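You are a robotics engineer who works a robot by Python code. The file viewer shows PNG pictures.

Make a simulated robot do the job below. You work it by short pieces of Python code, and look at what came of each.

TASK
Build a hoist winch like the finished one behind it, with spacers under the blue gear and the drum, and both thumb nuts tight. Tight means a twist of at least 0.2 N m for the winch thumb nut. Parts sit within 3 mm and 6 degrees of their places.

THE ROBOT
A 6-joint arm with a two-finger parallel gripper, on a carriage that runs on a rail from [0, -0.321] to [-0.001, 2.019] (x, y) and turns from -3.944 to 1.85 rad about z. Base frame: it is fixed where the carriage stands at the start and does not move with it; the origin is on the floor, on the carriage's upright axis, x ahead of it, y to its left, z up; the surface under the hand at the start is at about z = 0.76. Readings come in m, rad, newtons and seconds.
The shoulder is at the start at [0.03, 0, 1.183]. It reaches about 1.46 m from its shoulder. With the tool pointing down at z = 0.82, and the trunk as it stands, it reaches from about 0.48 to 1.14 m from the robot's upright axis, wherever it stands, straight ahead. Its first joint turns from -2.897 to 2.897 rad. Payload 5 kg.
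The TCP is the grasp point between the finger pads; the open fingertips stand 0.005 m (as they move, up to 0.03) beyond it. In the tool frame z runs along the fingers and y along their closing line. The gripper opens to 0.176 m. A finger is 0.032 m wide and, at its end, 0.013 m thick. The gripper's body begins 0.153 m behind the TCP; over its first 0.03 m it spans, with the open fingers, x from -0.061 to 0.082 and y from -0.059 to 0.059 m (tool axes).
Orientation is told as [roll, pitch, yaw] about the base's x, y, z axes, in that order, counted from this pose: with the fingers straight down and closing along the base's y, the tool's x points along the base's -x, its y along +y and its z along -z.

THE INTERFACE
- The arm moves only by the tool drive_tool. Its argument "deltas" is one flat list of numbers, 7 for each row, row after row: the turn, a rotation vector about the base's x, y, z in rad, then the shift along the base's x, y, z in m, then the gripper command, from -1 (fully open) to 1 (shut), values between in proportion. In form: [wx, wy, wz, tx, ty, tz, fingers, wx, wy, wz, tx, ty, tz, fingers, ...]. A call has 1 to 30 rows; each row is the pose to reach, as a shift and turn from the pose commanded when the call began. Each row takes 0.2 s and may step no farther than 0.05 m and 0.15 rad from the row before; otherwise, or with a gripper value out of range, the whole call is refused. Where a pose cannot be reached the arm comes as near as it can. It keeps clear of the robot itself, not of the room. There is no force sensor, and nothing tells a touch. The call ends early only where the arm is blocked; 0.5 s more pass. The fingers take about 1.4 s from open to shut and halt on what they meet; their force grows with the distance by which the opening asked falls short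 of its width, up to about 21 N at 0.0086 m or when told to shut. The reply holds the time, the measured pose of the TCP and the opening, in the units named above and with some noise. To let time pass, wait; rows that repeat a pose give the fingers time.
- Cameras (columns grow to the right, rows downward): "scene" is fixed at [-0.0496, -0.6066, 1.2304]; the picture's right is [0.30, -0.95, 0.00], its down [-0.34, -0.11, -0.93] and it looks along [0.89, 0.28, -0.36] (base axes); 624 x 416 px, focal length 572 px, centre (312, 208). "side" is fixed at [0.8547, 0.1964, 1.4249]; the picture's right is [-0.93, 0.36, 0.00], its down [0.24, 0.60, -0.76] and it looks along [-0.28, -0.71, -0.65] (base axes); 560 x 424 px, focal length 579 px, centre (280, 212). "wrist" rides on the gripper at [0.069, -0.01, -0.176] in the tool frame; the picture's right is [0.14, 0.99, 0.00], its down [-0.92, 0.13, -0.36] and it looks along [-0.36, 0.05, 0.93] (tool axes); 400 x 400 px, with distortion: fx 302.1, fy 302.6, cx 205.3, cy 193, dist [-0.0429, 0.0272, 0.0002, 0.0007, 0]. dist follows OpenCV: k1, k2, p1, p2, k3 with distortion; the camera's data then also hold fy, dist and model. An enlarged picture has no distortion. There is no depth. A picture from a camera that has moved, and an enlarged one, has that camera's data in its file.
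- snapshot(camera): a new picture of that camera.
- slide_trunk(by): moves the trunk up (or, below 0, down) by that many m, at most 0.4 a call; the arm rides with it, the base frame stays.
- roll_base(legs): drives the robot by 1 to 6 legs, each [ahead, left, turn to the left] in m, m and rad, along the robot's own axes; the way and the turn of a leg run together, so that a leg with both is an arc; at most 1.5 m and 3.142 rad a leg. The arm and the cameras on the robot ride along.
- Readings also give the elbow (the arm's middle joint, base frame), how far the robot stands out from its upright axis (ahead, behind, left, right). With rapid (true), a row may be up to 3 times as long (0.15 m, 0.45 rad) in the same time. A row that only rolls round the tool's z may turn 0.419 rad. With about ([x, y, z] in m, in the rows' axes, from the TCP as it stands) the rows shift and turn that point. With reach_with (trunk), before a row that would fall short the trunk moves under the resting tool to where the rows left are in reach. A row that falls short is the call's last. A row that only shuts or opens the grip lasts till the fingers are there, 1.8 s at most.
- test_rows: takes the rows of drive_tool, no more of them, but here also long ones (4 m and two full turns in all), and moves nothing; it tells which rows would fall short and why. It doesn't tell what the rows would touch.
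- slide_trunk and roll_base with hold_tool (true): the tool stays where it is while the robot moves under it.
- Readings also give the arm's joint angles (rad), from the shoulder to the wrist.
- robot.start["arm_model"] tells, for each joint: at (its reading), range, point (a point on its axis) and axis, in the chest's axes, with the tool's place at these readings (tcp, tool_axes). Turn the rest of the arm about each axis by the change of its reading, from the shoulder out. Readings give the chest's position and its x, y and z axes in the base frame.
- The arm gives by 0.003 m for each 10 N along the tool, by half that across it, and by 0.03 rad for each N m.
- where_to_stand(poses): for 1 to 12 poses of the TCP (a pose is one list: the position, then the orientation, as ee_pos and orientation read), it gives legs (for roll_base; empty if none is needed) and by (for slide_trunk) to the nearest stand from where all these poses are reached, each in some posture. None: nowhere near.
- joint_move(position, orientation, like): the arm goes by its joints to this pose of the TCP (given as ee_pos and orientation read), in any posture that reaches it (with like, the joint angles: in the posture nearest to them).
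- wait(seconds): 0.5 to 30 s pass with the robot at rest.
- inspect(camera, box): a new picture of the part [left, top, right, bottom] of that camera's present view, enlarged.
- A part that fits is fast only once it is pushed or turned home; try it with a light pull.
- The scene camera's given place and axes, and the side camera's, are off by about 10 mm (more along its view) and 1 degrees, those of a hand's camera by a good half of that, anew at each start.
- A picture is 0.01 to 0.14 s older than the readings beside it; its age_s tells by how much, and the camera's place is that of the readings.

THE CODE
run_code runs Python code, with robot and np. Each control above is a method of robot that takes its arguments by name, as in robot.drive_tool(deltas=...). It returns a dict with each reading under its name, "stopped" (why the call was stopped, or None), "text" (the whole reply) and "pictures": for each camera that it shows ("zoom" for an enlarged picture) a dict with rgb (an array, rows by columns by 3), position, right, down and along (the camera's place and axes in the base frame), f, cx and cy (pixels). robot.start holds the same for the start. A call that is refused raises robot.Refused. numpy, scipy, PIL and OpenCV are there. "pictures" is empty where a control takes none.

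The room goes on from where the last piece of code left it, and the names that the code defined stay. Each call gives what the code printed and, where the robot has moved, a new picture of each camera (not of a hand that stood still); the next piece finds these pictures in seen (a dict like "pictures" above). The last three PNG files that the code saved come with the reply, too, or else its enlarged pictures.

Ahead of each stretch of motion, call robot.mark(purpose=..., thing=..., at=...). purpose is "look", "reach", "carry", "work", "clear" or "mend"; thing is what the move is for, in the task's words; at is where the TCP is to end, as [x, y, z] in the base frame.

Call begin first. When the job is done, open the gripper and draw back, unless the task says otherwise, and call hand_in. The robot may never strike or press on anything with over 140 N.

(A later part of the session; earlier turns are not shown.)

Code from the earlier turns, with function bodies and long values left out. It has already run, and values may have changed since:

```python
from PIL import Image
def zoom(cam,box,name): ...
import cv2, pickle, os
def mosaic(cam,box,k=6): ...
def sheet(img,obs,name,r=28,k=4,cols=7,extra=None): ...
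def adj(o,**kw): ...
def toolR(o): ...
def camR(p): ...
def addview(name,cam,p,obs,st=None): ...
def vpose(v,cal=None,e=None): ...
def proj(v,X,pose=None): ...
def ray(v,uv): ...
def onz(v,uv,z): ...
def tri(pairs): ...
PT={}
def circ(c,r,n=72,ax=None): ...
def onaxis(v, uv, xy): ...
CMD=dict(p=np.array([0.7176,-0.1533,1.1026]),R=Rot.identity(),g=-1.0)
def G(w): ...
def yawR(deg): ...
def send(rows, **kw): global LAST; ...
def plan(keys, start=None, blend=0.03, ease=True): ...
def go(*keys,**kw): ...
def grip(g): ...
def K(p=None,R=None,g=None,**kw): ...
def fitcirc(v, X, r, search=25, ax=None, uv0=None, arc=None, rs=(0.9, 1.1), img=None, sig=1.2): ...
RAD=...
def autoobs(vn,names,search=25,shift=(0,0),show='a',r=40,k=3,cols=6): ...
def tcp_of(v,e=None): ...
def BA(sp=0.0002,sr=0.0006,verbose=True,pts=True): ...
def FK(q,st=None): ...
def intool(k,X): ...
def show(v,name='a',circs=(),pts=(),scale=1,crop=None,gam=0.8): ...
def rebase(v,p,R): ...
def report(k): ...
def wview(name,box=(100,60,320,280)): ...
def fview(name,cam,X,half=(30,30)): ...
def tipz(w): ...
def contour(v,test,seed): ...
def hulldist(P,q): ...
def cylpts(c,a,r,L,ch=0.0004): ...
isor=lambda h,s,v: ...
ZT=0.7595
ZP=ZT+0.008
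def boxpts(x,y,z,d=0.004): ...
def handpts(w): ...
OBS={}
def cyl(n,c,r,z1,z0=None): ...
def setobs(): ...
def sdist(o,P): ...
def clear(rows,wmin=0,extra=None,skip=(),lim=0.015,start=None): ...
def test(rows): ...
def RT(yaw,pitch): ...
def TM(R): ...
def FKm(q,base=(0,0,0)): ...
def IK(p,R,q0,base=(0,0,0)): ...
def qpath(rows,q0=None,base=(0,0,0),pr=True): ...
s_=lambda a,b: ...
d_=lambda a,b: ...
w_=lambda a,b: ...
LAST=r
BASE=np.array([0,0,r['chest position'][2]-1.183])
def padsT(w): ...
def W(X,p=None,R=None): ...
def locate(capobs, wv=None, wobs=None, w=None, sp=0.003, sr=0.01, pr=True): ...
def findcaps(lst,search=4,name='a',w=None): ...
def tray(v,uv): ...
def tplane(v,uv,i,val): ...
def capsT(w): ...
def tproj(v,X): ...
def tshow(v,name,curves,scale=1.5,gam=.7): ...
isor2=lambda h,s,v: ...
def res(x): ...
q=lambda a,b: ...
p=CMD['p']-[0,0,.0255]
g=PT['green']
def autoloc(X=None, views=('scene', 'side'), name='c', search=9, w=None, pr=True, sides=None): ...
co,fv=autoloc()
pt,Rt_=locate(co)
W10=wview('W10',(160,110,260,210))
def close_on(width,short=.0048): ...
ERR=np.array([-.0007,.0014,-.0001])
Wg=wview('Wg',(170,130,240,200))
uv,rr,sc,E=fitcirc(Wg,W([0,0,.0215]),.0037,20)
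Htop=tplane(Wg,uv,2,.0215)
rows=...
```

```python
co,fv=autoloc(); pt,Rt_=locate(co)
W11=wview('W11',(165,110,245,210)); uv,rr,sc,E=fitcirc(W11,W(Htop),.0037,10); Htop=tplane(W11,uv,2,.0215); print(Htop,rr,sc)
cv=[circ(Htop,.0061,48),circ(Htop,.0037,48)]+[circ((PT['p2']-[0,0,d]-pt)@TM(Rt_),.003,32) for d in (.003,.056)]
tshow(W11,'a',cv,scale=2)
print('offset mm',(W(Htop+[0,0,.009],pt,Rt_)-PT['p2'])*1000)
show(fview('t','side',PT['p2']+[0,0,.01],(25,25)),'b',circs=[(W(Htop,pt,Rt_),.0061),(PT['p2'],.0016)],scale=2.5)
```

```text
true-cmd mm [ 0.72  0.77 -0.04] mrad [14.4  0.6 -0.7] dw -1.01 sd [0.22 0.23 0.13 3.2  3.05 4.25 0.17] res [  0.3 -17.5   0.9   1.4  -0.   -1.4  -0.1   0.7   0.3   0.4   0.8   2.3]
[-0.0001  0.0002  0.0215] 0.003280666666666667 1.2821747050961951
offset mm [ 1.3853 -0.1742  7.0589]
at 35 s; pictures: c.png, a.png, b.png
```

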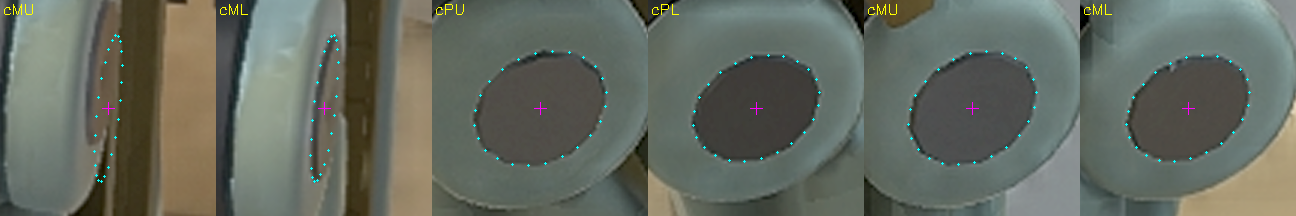

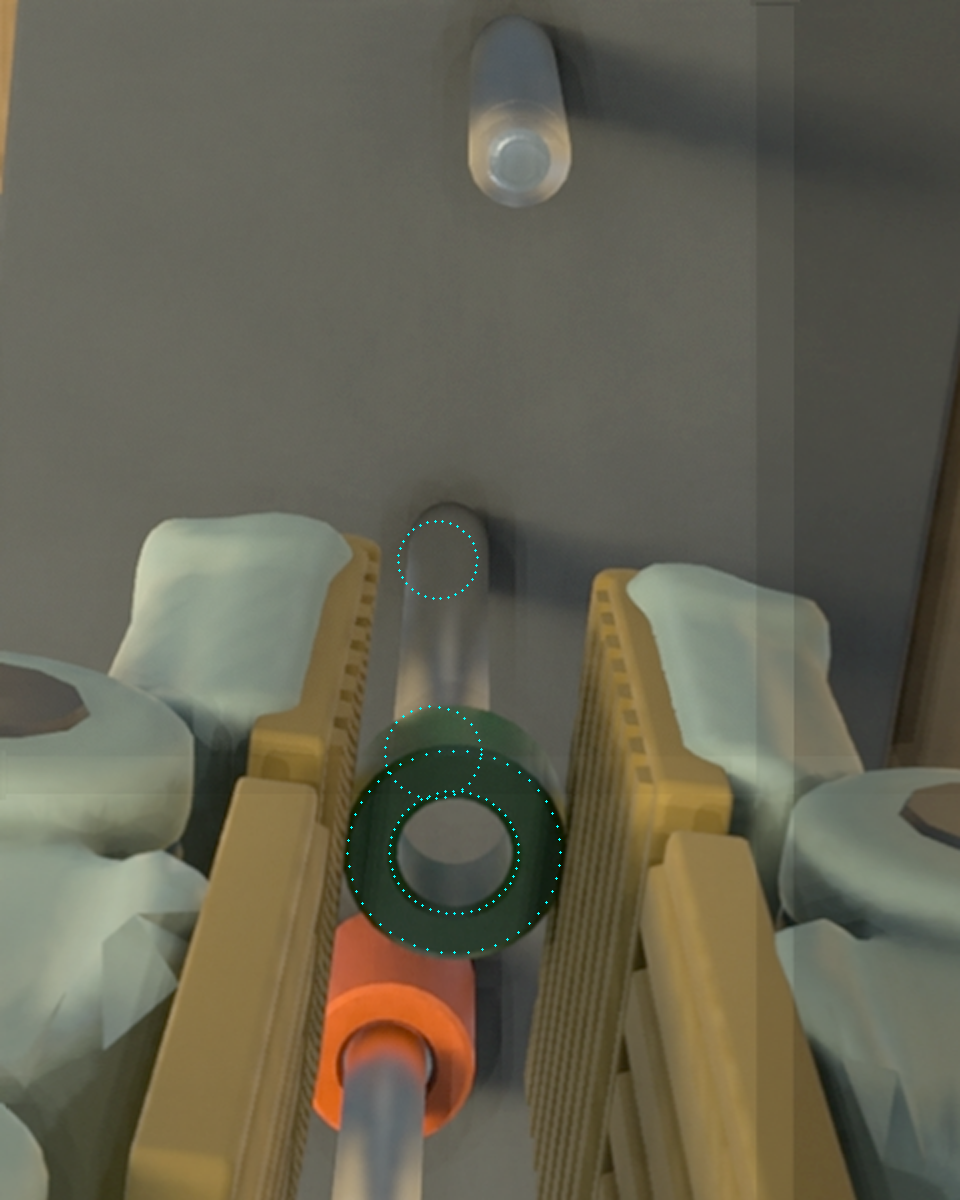

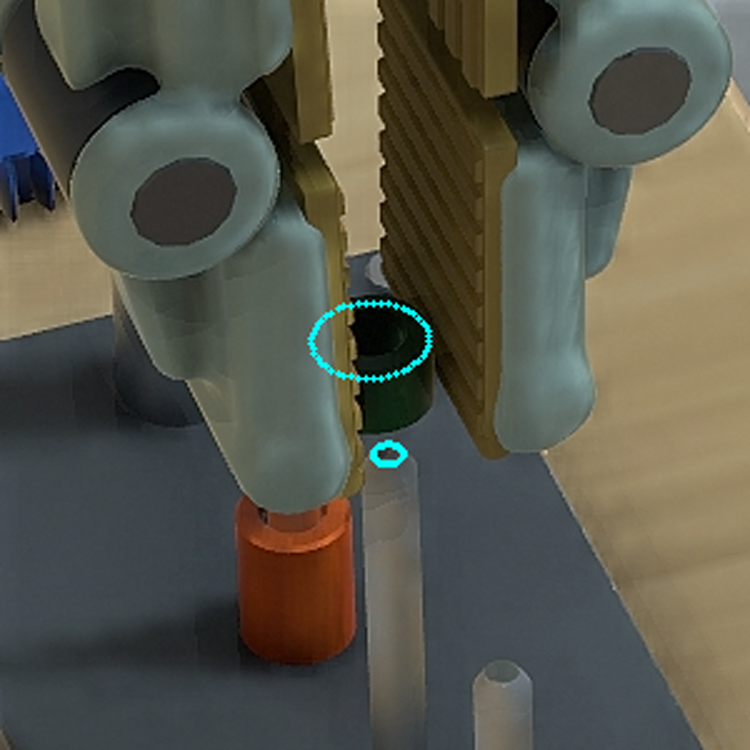

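```python
pt,Rt_=locate(co[2:],W11,dict(p1=q(519,161)),sr=.004)
off=W(Htop+[0,0,.009],pt,Rt_)-PT['p2']; print('offset mm',off*1000)
cv=[circ(Htop,.0061,48),circ(Htop,.0037,48)]+[circ((PT['p2']-[0,0,d]-pt)@TM(Rt_),.003,32) for d in (.003,.056)]
tshow(W11,'a',cv,scale=1.5)
```

```text
true-cmd mm [0.56 0.31 0.23] mrad [3.4 5.3 2. ] dw -1.05 sd [0.14 0.21 0.33 3.33 1.98 3.39 0.16] res [ 0.1  0.2  0.3 -0.2 -0.1  0.3  0.6 -0.2 -0.8 -0.4]
offset mm [ 1.0854 -0.971   7.3296]
at 35 s; pictures: a.png
```

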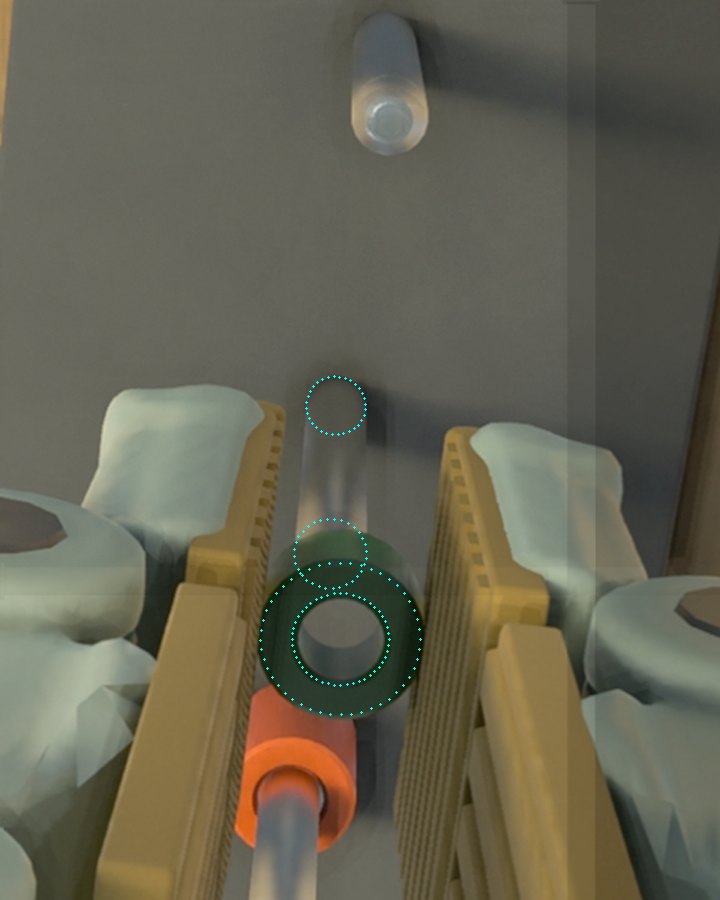

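```python
p=CMD['p']-off*[1,1,0]
r=go(K(p-[0,0,.003],v=.003,b=0.001),K(p-[0,0,.018],v=.005))
W12=wview('W12',(170,130,240,200)); tshow(W12,'a',[circ(Htop,.0061,48),circ(Htop,.0037,48)],scale=1.5)
```

```text
t 36.9 pos [0.6504, -0.466, 0.8423] ori [0.001, 0.0, -1.568] w 0.0132 err mm [ 0.21 -0.24 -0.65] mrad [ 0.  -1.   2.8] q [0.644, 0.688, 0.0, 1.775, 0.002, 0.681, 0.922]
at 37 s; pictures: scene, wrist, side, a.png
```

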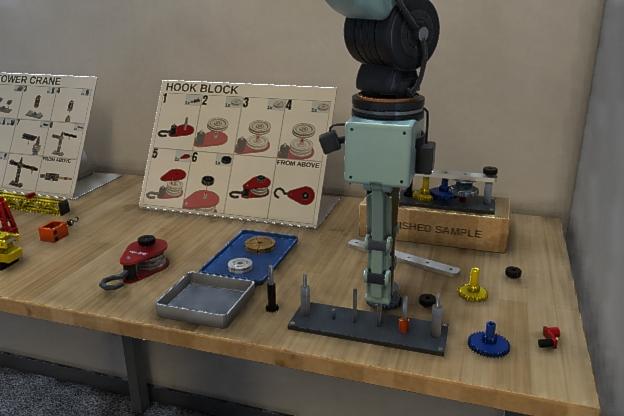

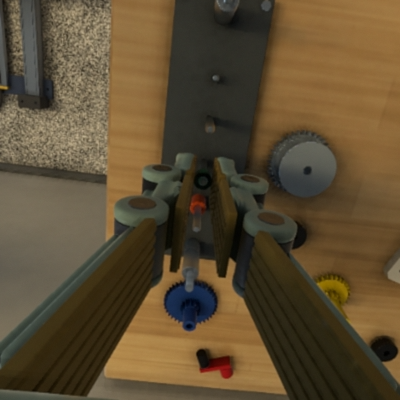

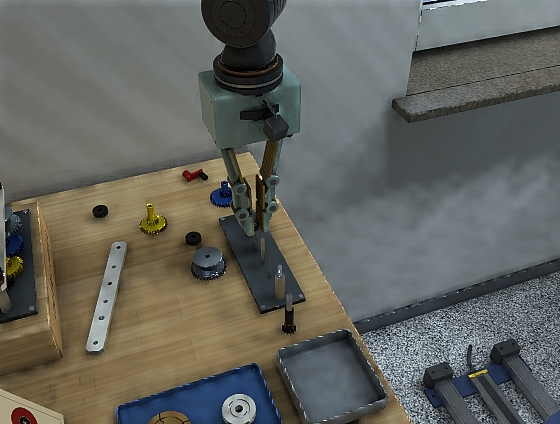

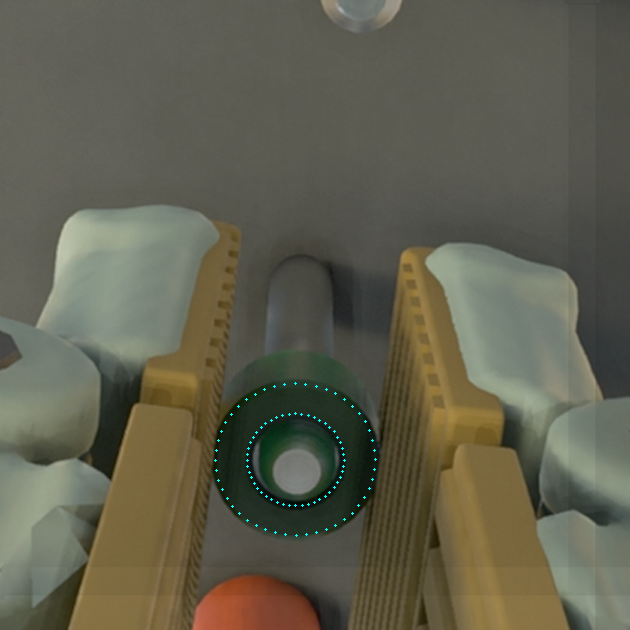

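```python
p=CMD['p']-[0,0,.0437]
rows=plan([K(p,v=.012)]); r=send(rows)
robot.mark(purpose='clear',thing='green spacer',at=[float(x) for x in p+[0,0,.075]])
r=grip(G(.027))
sh=PT['shaft']; ERR=np.array([0,.001,0])
rows=plan([K([p[0],p[1],.882],v=.035,b=.025),K(np.array([sh[0],sh[1],.882])-ERR,b=.025),K(np.array([sh[0],sh[1],ZT+.046+.006+.029])-ERR,v=.02)])
clear(rows)
robot.mark(purpose='reach',thing='black pinion shaft',at=[float(sh[0]),float(sh[1]),ZT+.054])
r=send(rows)
```

```text
t 38.3 pos [0.6517, -0.4652, 0.7977] ori [0.002, 0.001, -1.568] w 0.0132 err mm [ 1.51  0.56 -1.55] mrad [ 1.  -2.   2.8] q [0.646, 0.737, 0.0, 1.794, 0.005, 0.613, 0.918]
t 38.8 pos [0.6487, -0.4662, 0.7973] ori [0.002, 0.001, -1.568] w 0.0269 err mm [-1.49 -0.44 -1.95] mrad [ 1.  -2.   2.8] q [0.646, 0.737, 0.0, 1.796, 0.007, 0.613, 0.916]
10 rows; clearance mm {'p2': (9.9, 0), 'shaft': (7.0, 8), 'plate': (7.8, 0)}
t 41.3 pos [0.6585, -0.3007, 0.8405] ori [0.001, -0.002, -1.568] w 0.0269 err mm [ 0.45 -2.49  0.  ] mrad [-2.  -1.   2.8] q [0.443, 0.607, 0.0, 1.972, -0.002, 0.562, 1.126]
at 41 s; pictures: scene, wrist, side
```

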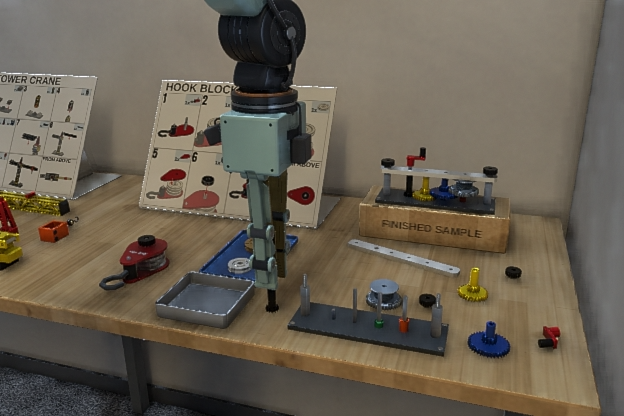

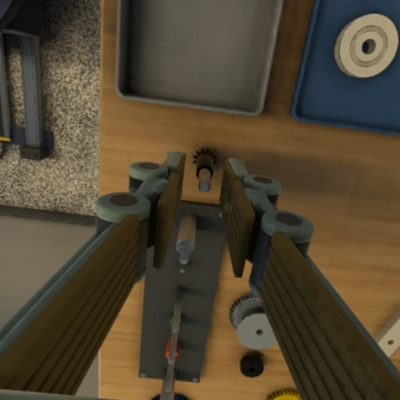

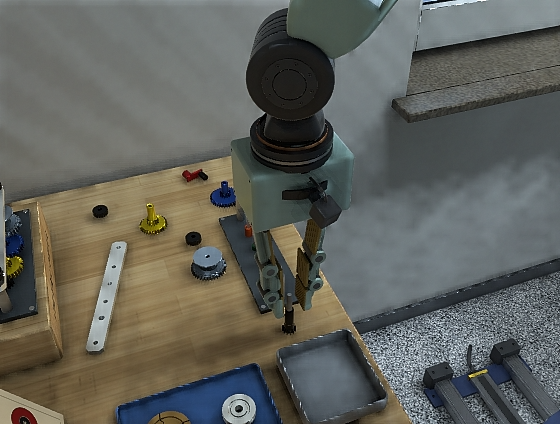

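```python
co,fv=autoloc(views=('side',))
W13=wview('W13',(165,130,245,250)); uv,rr,sc,E=fitcirc(W13,sh,.0025,20); print(rr,sc)
pt,Rt_=locate(co,W13,dict(shaft=uv),sr=.004); print('shaft in tool',(sh-pt)@TM(Rt_))
show(W13,'a',circs=[(sh,.0025),(sh-[0,0,.030],.0065),(sh-[0,0,.068],.0105)],scale=1.5)
show(fview('t','scene',PT['p2']-[0,0,.03],(50,28)),'b',scale=1.5)
```

```text
0.002816666666666667 0.8516378172278534
true-cmd mm [-0.96 -0.25 -0.37] mrad [1.7 4.1 1.1] dw 0.29 sd [0.11 0.23 0.37 2.58 2.05 2.47 0.15] res [ 0.1 -0.2  0.2 -0.  -0.2  0.2  0.7  0.4 -0.6 -0.7]
shaft in tool [0.0012 0.001  0.0046]
at 41 s; pictures: c.png, a.png, b.png
```

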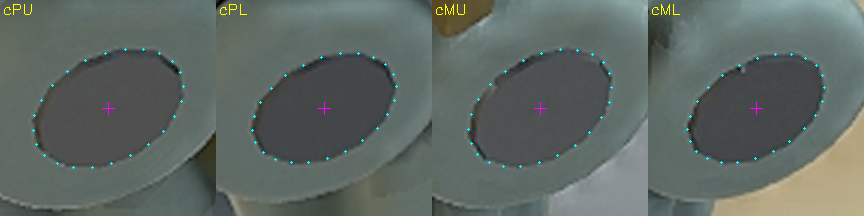

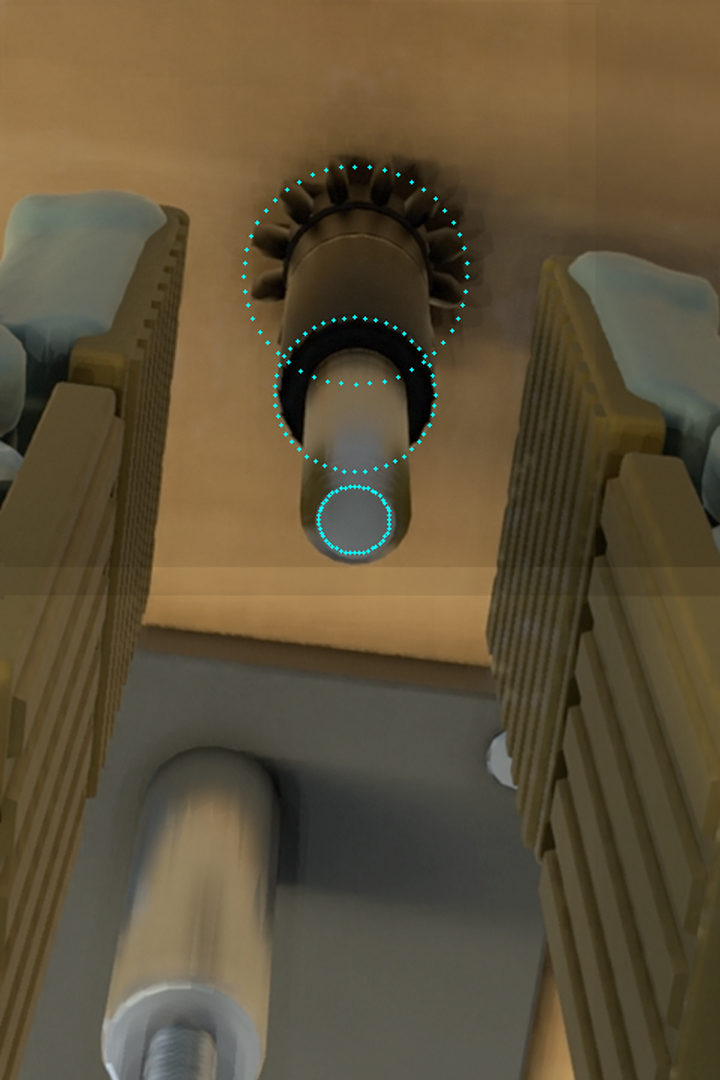

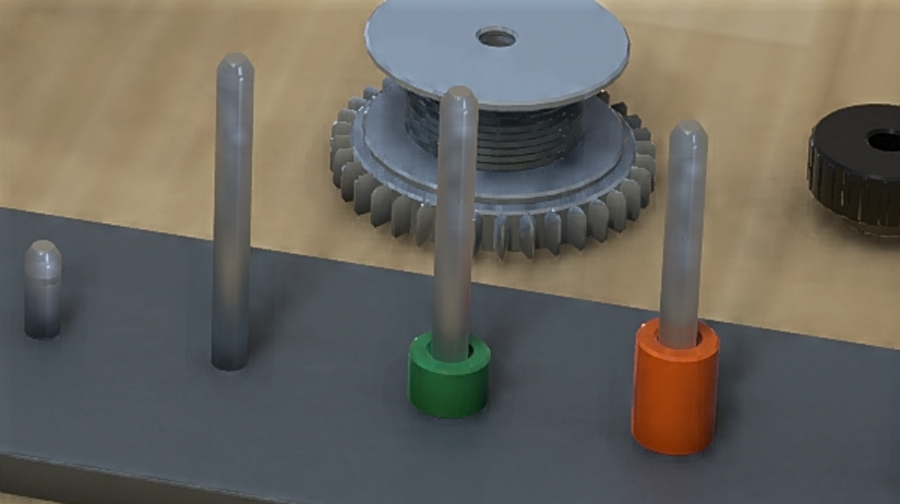

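```python
ERR=pt-CMD['p']; OBS.pop('shaft'); cyl('green',PT['p2'],.0065,ZP+.009)
r=go(K(np.array([sh[0],sh[1],ZT+.052])-ERR,v=.013))
r=close_on(.013,.0058)
Wg=wview('Wg',(165,130,245,250)); uv,rr,sc,E=fitcirc(Wg,W([0,0,-.024]),.0027,20); Htop=tplane(Wg,uv,2,-.024); print(Htop,rr,sc)
tshow(Wg,'a',[circ(Htop,.0027,48),circ(Htop+[0,0,.030],.0065,48),circ(Htop+[0,0,.068],.0105,48)],scale=1.5)
if LAST['grip_width']>.011:
    p0=PT['p0']; c=CMD['p'].copy(); ERR=np.array([0,.0003,0])
    robot.mark(purpose='carry',thing='black pinion shaft',at=[float(p0[0]),float(p0[1]),ZP+.052])
    tgt=p0+[0,0,.007+.052]-TM(CMD['R'])@(Htop*[1,1,0])-ERR
    rows=plan([K([c[0],c[1],.903],v=.035,b=.022),K([tgt[0],tgt[1],.903],b=.022,v=.035),K(tgt,v=.018)]); clear(rows,wmin=.0128,extra=cylpts([0,0,.048],[0,0,1],.0105,.008))
    r=send(rows)
```

```text
t 42.5 pos [0.6589, -0.297, 0.8123] ori [0.001, -0.002, -1.568] w 0.0269 err mm [-0.11 -0.04  0.43] mrad [-2.  -1.   2.8] q [0.44, 0.644, 0.0, 1.984, -0.002, 0.515, 1.129]
t 43.3 pos [0.6592, -0.2973, 0.8121] ori [0.001, -0.002, -1.568] w 0.0133 err mm [ 0.19 -0.34  0.23] mrad [-2.  -1.   2.8] q [0.442, 0.644, 0.0, 1.984, -0.002, 0.515, 1.129]
[-0.0005  0.     -0.024 ] 0.0027720000000000006 0.9613496007371813
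10 rows; clearance mm {'p0': (9.8, 9), 'p1': (14.0, 8), 'table': (6.0, 0), 'tray': (11.0, 0)}
t 45.7 pos [0.6511, -0.3976, 0.8412] ori [0.001, -0.002, -1.568] w 0.0133 err mm [ 0.45  0.03 -1.2 ] mrad [-2.  -1.   2.8] q [0.569, 0.648, 0.0, 1.873, -0.002, 0.621, 1.002]
at 46 s; pictures: scene, wrist, side, a.png
```

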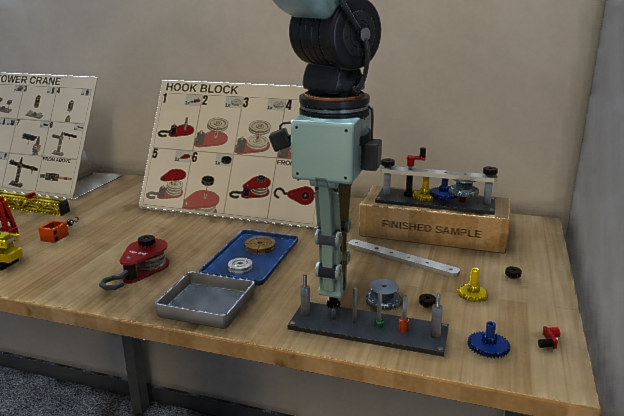

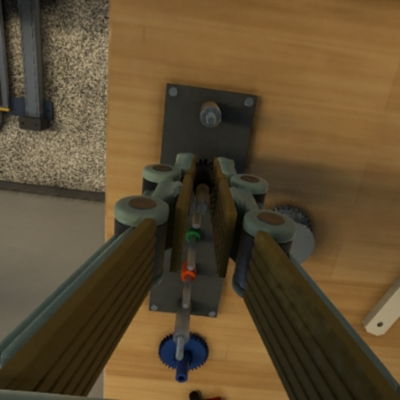

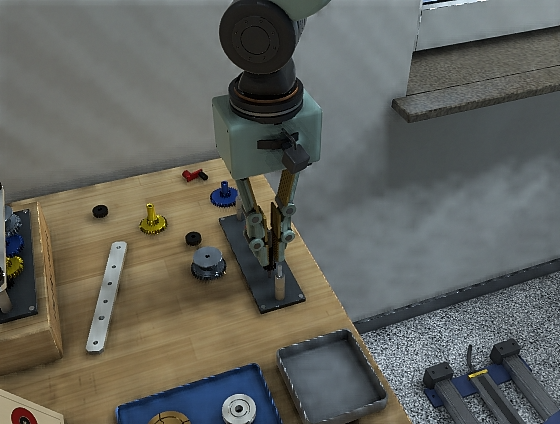

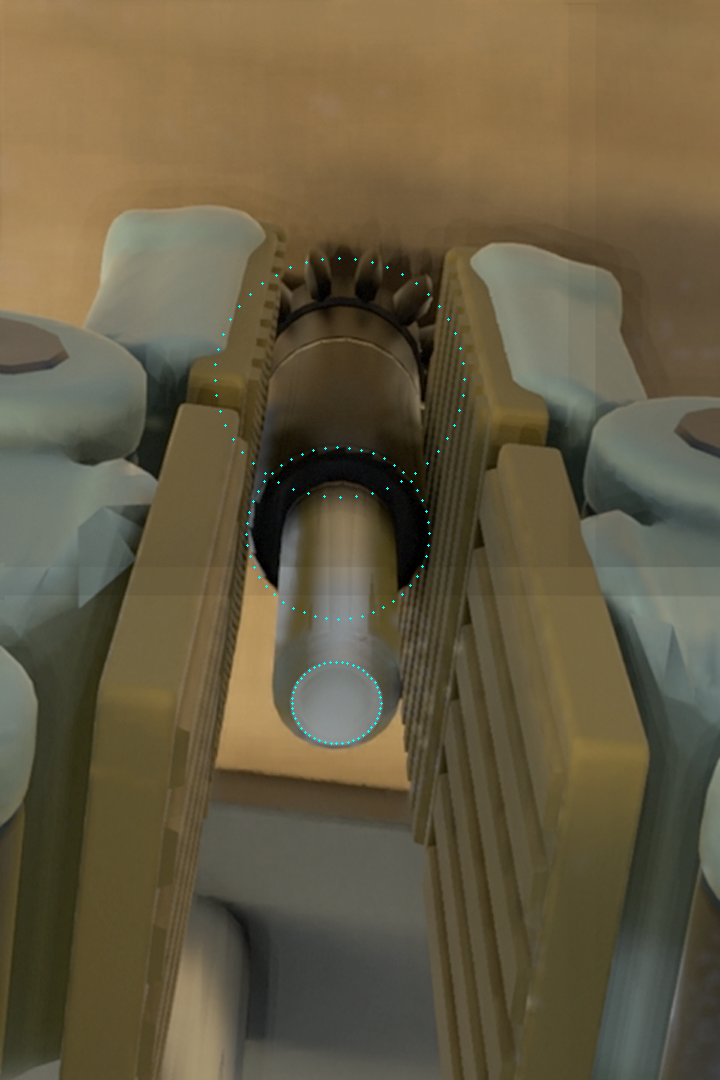

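```python
co,fv=autoloc(views=('side',))
W14=wview('W14',(140,60,280,250)); uv,rr,sc,E=fitcirc(W14,W(Htop),.0027,10); Htop=tplane(W14,uv,2,-.024); print(Htop,rr,sc)
wo={}
for n in ('rFL','rNL','postL'):
    uv,rr,sc,E=fitcirc(W14,PT[n],RAD[n],20); print(n,uv-proj(W14,PT[n]),rr,sc); wo[n]=uv
show(W14,'a',circs=[(PT[n],RAD[n]) for n in wo]+[(W(Htop+[0,0,.068]),.0105)],scale=1)
Sx=fview('t','scene',PT['p0']+[0,0,.015],(25,25)); show(Sx,'b',circs=[(W(Htop+[0,0,.076]),.0105),(W(Htop+[0,0,.059]),.0065),(PT['p0'],.0016)],scale=3,gam=.5)
```

```text
[-0.0005  0.     -0.024 ] 0.0027900000000000004 0.8750378645497647
rFL [-0.75   9.375] 0.0034760000000000004 1.2617556688418057
rNL [-1.5   8.25] 0.0034540000000000005 1.2250114004009343
postL [-4.375 10.125] 0.001976 0.7773745817910445
at 46 s; pictures: c.png, a.png, b.png
```

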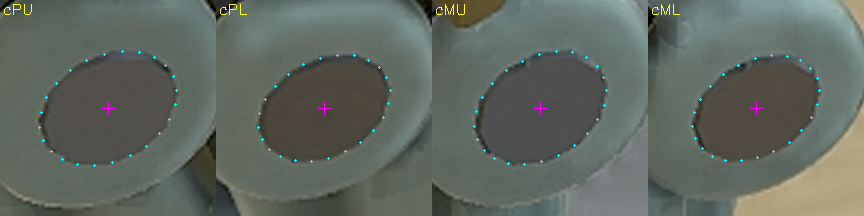

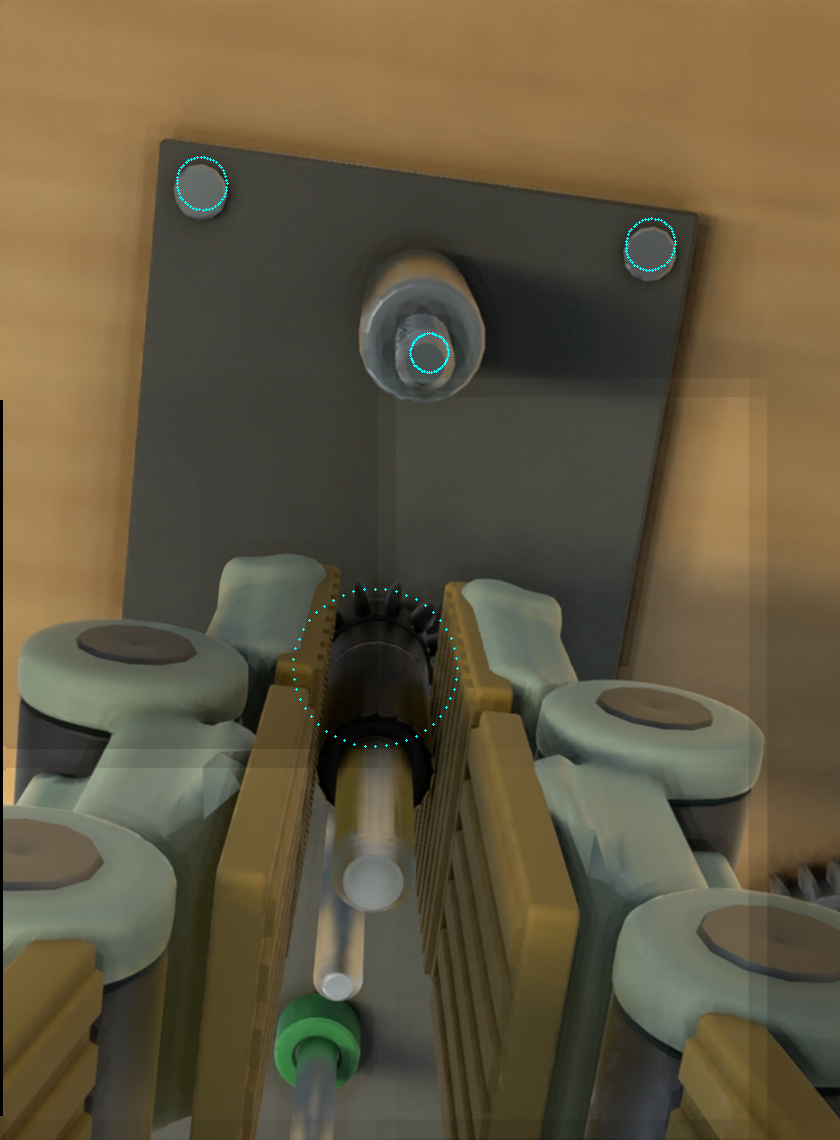

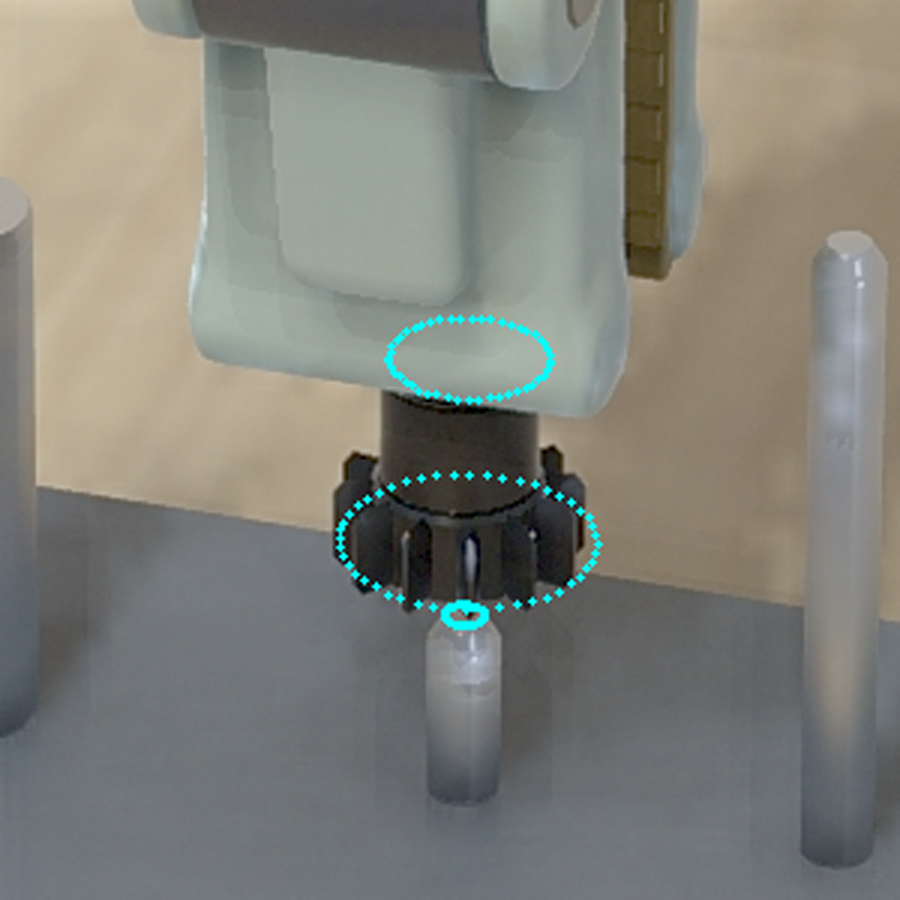

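```python
wo['p1']=(337,986)
pt,Rt_=locate(co,W14,wo,sr=.004); off=W(Htop+[0,0,.076],pt,Rt_)-PT['p0']; print('offset mm',off*1000)
assert np.abs(off[:2]).max()<.002
p=CMD['p']-off*[1,1,0]; drop=off[2]+PT['p0'][2]-ZP-.0006; print(drop)
r=go(K(p-[0,0,.003],v=.003,b=0.001),K(p-[0,0,drop],v=.005))
W15=wview('W15',(165,130,245,250)); tshow(W15,'a',[circ(Htop,.0027,48),circ(Htop+[0,0,.030],.0065,48)],scale=1.2)
Sx=fview('t','scene',PT['p0']+[0,0,.0],(25,25)); show(Sx,'b',circs=[([*PT['p0'][:2],ZP],.0105)],scale=2.5,gam=.5)
```

```text
true-cmd mm [ 0.5   0.88 -1.  ] mrad [3.3 4.5 1.8] dw -1.29 sd [0.07 0.12 0.22 1.81 1.23 1.64 0.15] res [ 0.2  0.3  0.5  0.3 -0.2 -0.2  0.7  0.2 -0.3  0.1 -0.2  0.3 -0.4 -0.4  0.1 -1.2]
offset mm [0.2405 0.7363 5.9942]
0.02129856638923171
t 47.2 pos [0.651, -0.3986, 0.8201] ori [0.002, -0.001, -1.566] w 0.0133 err mm [ 0.6  -0.23 -1.01] mrad [-1.  -2.   4.8] q [0.571, 0.67, 0.0, 1.885, 0.003, 0.585, 0.993]
at 47 s; pictures: scene, wrist, side, a.png, b.png
```

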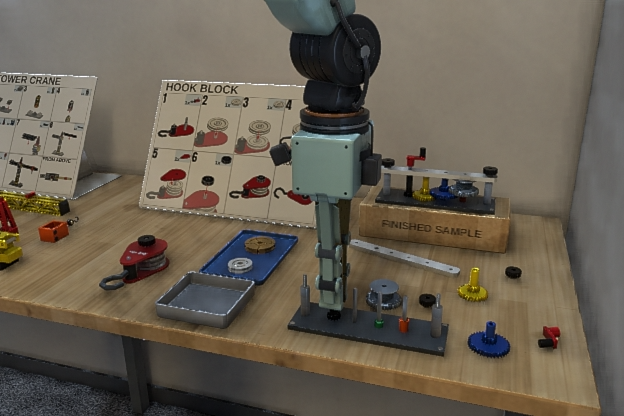

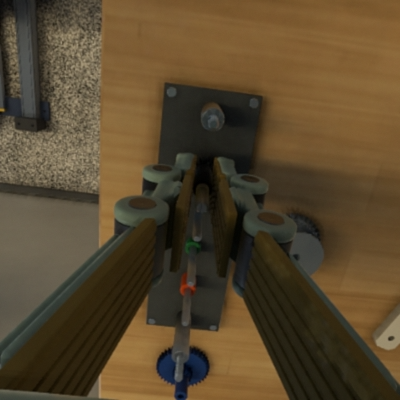

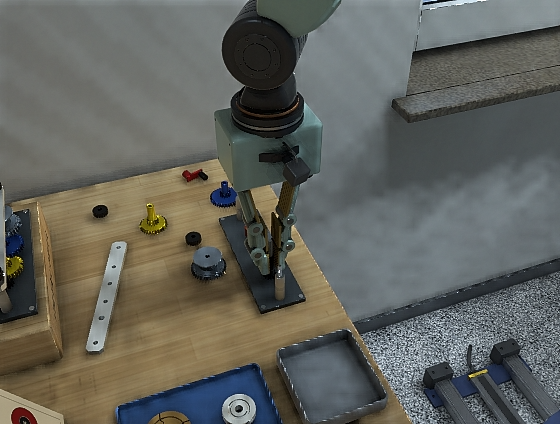

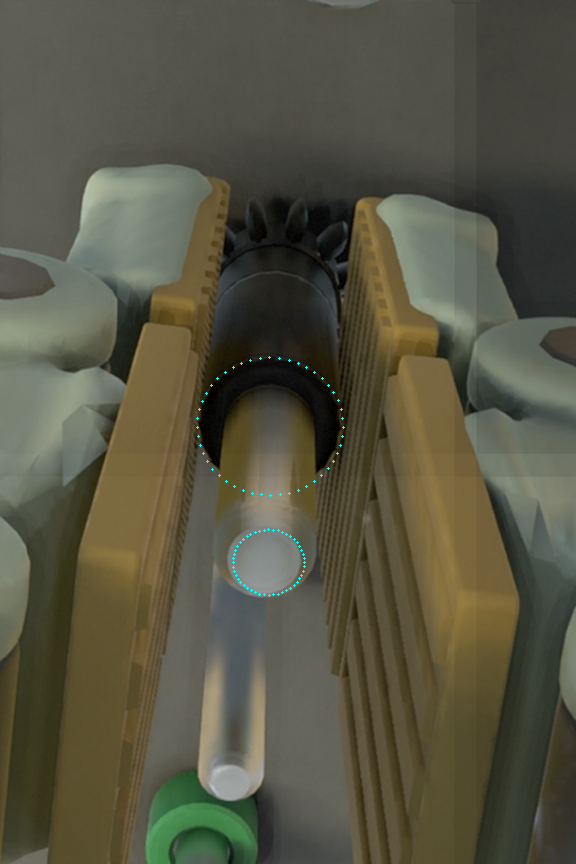

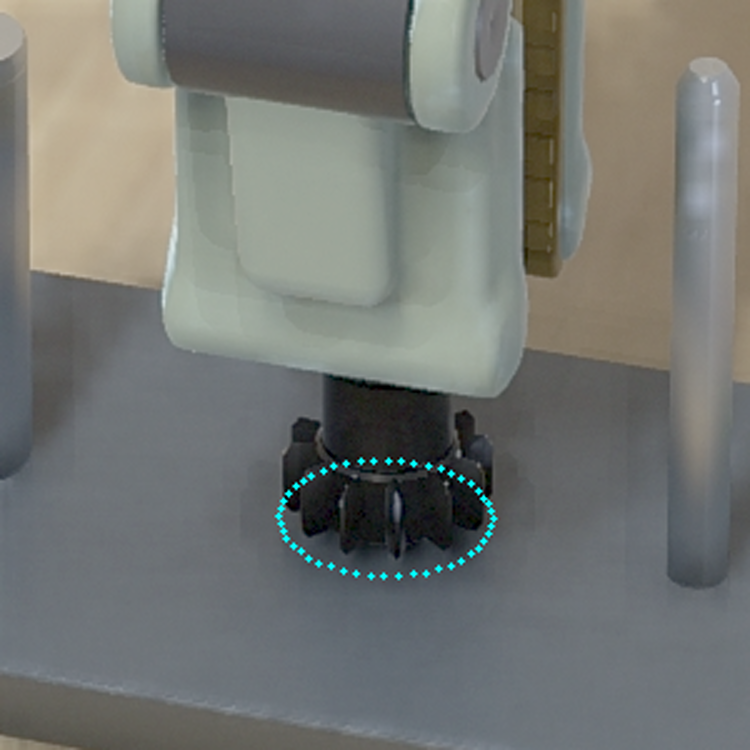

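```python
p=CMD['p'].copy()
robot.mark(purpose='clear',thing='black pinion shaft',at=[float(x) for x in p+[0,0,.065]])
r=grip(G(.027))
cyl('shaft',PT['p0'],.004,ZP+.076); cyl('sleeve',PT['p0'],.0065,ZP+.046)
ye=PT['yellow']; ERR=np.array([0,.0008,-.0004])
rows=plan([K([p[0],p[1],.895],v=.035,b=.022),K(np.array([ye[0],ye[1],.88])-ERR,b=.025),K(np.array([ye[0],ye[1],ZT+.046+.006+.029])-ERR,v=.02)])
clear(rows)
robot.mark(purpose='reach',thing='yellow gear',at=[float(ye[0]),float(ye[1]),ZT+.052])
r=send(rows)
```

```text
t 47.9 pos [0.6505, -0.3988, 0.82] ori [0.002, 0.0, -1.566] w 0.0274 err mm [ 0.1  -0.43 -1.11] mrad [ 0.  -2.   4.8] q [0.572, 0.67, 0.0, 1.885, 0.005, 0.583, 0.991]
11 rows; clearance mm {'yellow': (9.4, 10), 'shaft': (9.0, 2), 'sleeve': (6.7, 0)}
t 50.6 pos [0.7966, -0.5897, 0.8421] ori [0.0, 0.0, -1.566] w 0.0274 err mm [0.94 0.57 1.2 ] mrad [0.  0.  4.8] q [0.658, 0.93, 0.0, 1.215, 0.003, 0.997, 0.909]
at 51 s; pictures: scene, wrist, side
```

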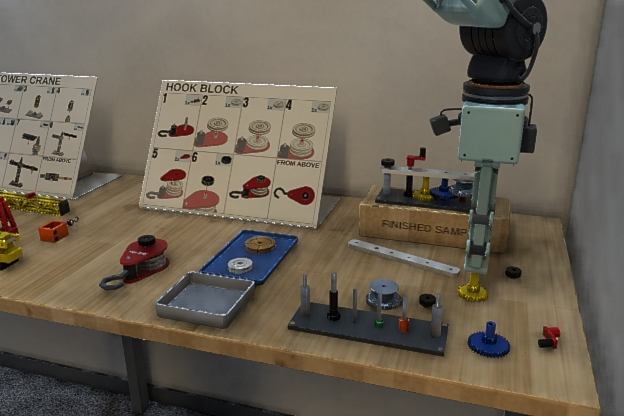

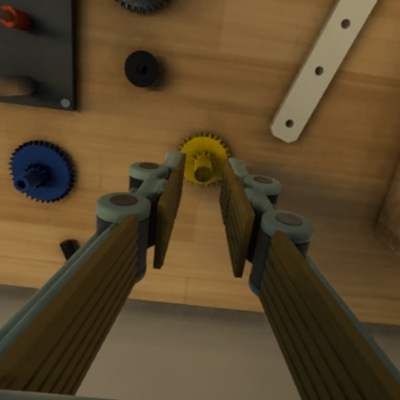

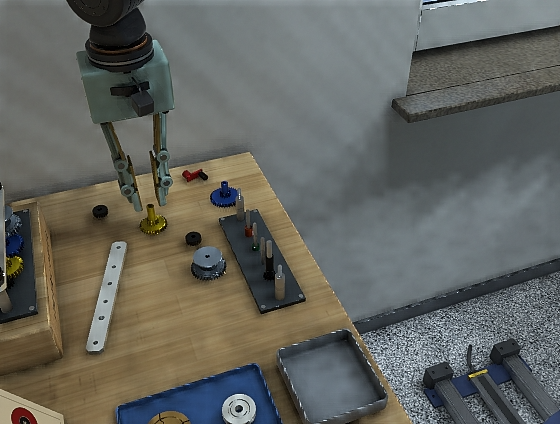

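```python
co,fv=autoloc(views=('side',),name=None)
W16=wview('W16',(150,115,260,225)); uv,rr,sc,E=fitcirc(W16,ye,.0063,20); print(rr,sc)
pt,Rt_=locate(co,W16,dict(yellow=uv),sr=.004); print('in tool',(ye-pt)@TM(Rt_))
def topdown(v,c,z,R=.032,n=640,gam=.6):
    a=np.linspace(-R,R,n); X,Y=np.meshgrid(a,-a); P=np.stack([c[0]+X,c[1]+Y,np.full_like(X,z)],-1); uv=proj(v,P).astype(np.float32)
    return (255*(cv2.remap(v['rgb'],uv[...,0],uv[...,1],cv2.INTER_CUBIC)/255.)**gam).astype(np.uint8)
def teeth(c,z,r,N,ph): a=np.radians(ph)+2*np.pi*np.arange(N)/N; return np.stack([c[0]+r*np.cos(a),c[1]+r*np.sin(a),np.full(N,z)],1)
show(W16,'a',circs=[(ye,.0063),([*ye[:2],ZT+.008],.024)],scale=1.5)
Dp=fview('Dp','side',[*PT['p0'][:2],ZP+.03],(22,45)); Sp=fview('Sp','scene',[*PT['p0'][:2],ZP+.03],(22,45))
cs=[([*PT['p0'][:2],ZP+.076],.0027),([*PT['p0'][:2],ZP+.008],.0105)]
show(Dp,'t1',circs=cs,scale=2.2,gam=.5); show(Sp,'t2',circs=cs,scale=2.2,gam=.5)
def hcat(names,out):
    ims=[np.array(Image.open(n+'.png')) for n in names]; H=max(i.shape[0] for i in ims)
    for n in names: os.remove(n+'.png')
    Image.fromarray(np.hstack([np.pad(i,((0,H-i.shape[0]),(0,0),(0,0))) for i in ims])).save(out+'.png')
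hcat(['t1','t2'],'b')
```

```text
0.006426 0.9444245278711492
true-cmd mm [0.07 0.32 0.45] mrad [ 2.   2.4 -1.7] dw -0.42 sd [0.1  0.3  0.37 3.51 1.56 2.93 0.16] res [-0.   0.3  0.5 -0.3 -0.2  0.2  0.6 -0.4 -0.8 -0.2]
in tool [0.0004 0.     0.0359]
at 51 s; pictures: a.png, b.png
```

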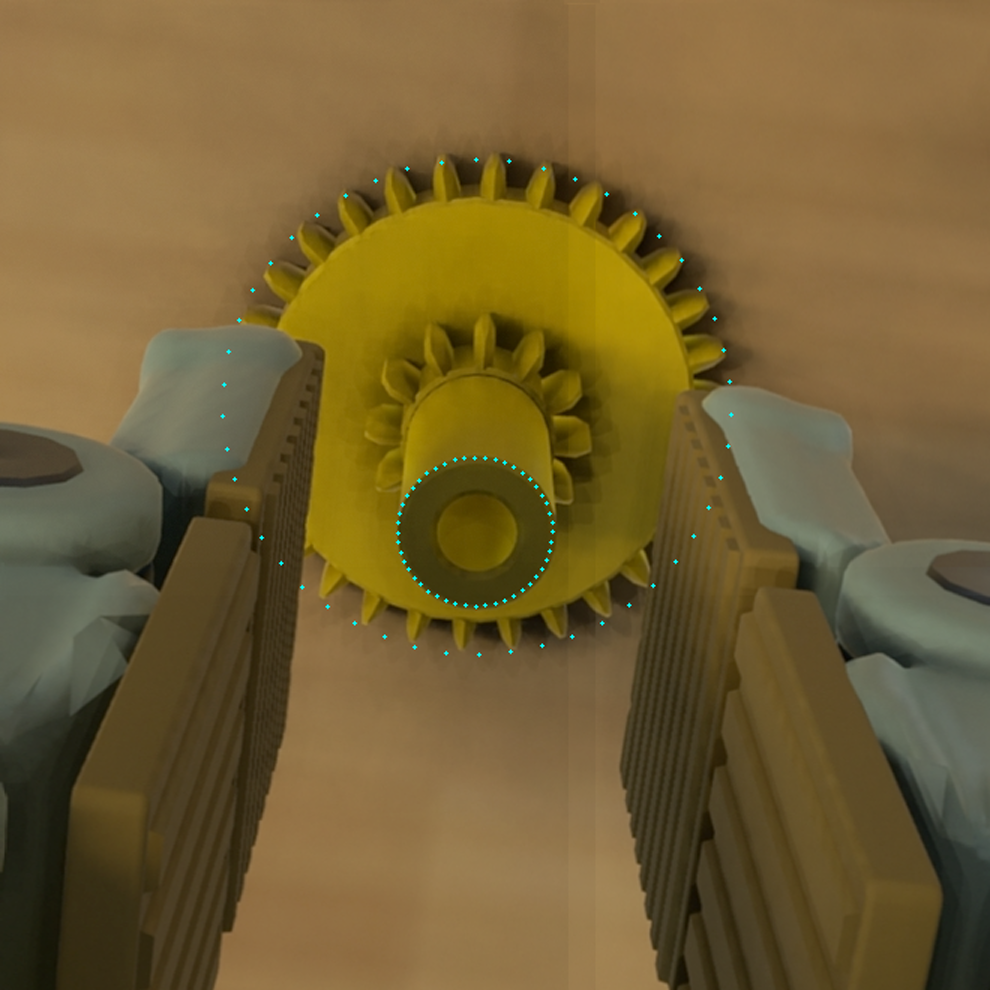

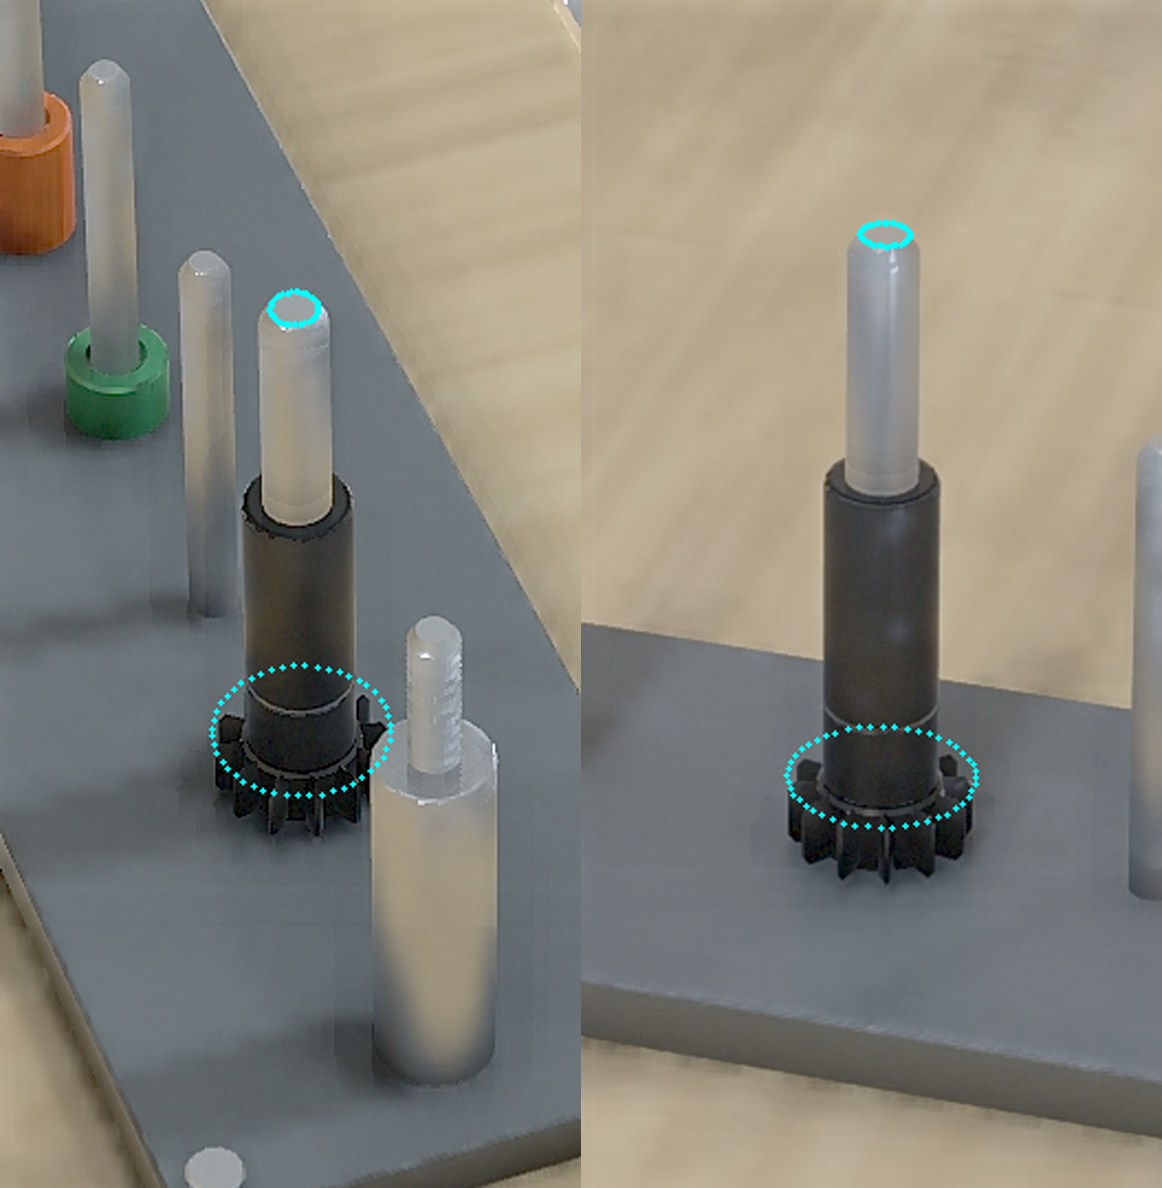

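```python
def ang_cyl(v,uv,c,r):
    p,d=ray(v,uv); o=p[:2]-np.asarray(c)[:2]; a=d[:2]@d[:2]; b=o@d[:2]; t=(-b-np.sqrt(b*b-a*(o@o-r*r)))/a; X=p+t*d
    return np.degrees(np.arctan2(X[1]-c[1],X[0]-c[0])),X[2]
def ang_z(v,uv,c,z): X=onz(v,uv,z); return np.degrees(np.arctan2(X[1]-c[1],X[0]-c[0])),np.hypot(*(X[:2]-np.asarray(c)[:2]))
qs=lambda a,b,s:(np.array([a,b])+.5)/s-.5
for v,uv in ((Sp,(305,884)),(Sp,(263,880)),(Sp,(346,877)),(Dp,(275,836)),(Dp,(318,836))):
    a,z=ang_cyl(v,qs(*uv,2.2),PT['p0'],.0101); print('pinion',round(a,1),round(a%30,1),round((z-ZP)*1000,1))
for uv in ((495,153),(443,155),(548,164),(393,169),(598,183),(725,351),(461,649),(513,647),(413,642)):
    a,rr=ang_z(W16,qs(*uv,1.5),ye,ZT+.005); print('yellow',round(a,1),round(a%12,1),round(rr*1000,1))
for uv in ((485,314),(430,323),(541,331),(589,438),(365,425)):
    a,rr=ang_z(W16,qs(*uv,1.5),ye,ZT+.014); print('ysmall',round(a,1),round(a%30,1),round(rr*1000,1))
print(np.degrees(np.arctan2(*(PT['p3']-PT['p0'])[[1,0]])))
```

```text
pinion -160.9 19.1 0.5
pinion 172.0 22.0 0.4
pinion -133.7 16.3 0.5
pinion 51.7 21.7 0.2
pinion 80.7 20.7 0.5
yellow 93.2 9.2 24.2
yellow 104.6 8.6 24.1
yellow 81.2 9.2 24.0
yellow 116.1 8.1 23.9
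yellow 69.4 9.4 24.1
yellow 20.3 8.3 24.2
yellow -86.5 9.5 24.6
yellow -74.5 9.5 24.6
yellow -97.7 10.3 24.6
ysmall 93.1 3.1 11.0
ysmall 119.8 29.8 11.0
ysmall 65.1 5.1 11.1
ysmall 3.7 3.7 10.4
ysmall -176.0 4.0 10.3
-90.01624486758556
at 51 s; pictures: none, as the robot has not moved
```

```python
OBS.pop('yellow');OBS.pop('yellowg')
off=(pt-ye)*[1,1,0]; p=CMD['p']-off; p[2]=ZT+.052
r=go(K(p,v=.013))
r=close_on(.013,.0062)
Wg=wview('Wg',(170,130,245,220)); uv,rr,sc,E=fitcirc(Wg,W([0,0,.006]),.0036,20); Htop=tplane(Wg,uv,2,.006); print(Htop,rr,sc)
tshow(Wg,'a',[circ(Htop,.0036,48),circ(Htop,.0063,48),circ(Htop+[0,0,.041],.024,96)],scale=1.5)
if LAST['grip_width']>.011:
    p1=PT['p1']; c=CMD['p'].copy(); ERR=np.array([0.0004,.0006,-.0005]); Rn=yawR(-95.1)
    robot.mark(purpose='carry',thing='yellow gear',at=[float(p1[0]),float(p1[1]),ZP+.052])
    tgt=p1+[0,0,.007+.052]-TM(Rn)@(Htop*[1,1,0])-ERR
    rows=plan([K([c[0],c[1],.885],v=.035,b=.035),K([tgt[0],tgt[1],.908],Rn,b=.012,v=.04),K(tgt,v=.01)]); clear(rows,wmin=.0128,extra=cylpts([0,0,.048],[0,0,1],.024,.008))
    r=send(rows)
```

```text
t 51.7 pos [0.7952, -0.59, 0.8114] ori [0.0, 0.0, -1.566] w 0.0274 err mm [-0.39 -0.21 -0.1 ] mrad [0.  0.  4.8] q [0.658, 0.955, 0.0, 1.227, 0.003, 0.958, 0.909]
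t 52.5 pos [0.7953, -0.5898, 0.8114] ori [0.002, 0.0, -1.566] w 0.0127 err mm [-0.29 -0.01 -0.1 ] mrad [ 0.  -2.   4.8] q [0.658, 0.955, 0.0, 1.229, 0.003, 0.956, 0.909]
[0.0006 0.0002 0.006 ] 0.003264 0.9902406348358385
12 rows; clearance mm {'p2': (11.2, 11), 'table': (5.3, 0), 'shaft': (4.7, 10)}
t 55.4 pos [0.65, -0.4318, 0.8813] ori [0.003, 0.001, -1.661] w 0.0127 err mm [-0.06 -1.26 -1.53] mrad [ 0.7 -3.1 -1.2] q [0.607, 0.62, 0.0, 1.813, 0.002, 0.707, 1.052]
at 55 s; pictures: scene, wrist, side, a.png
```

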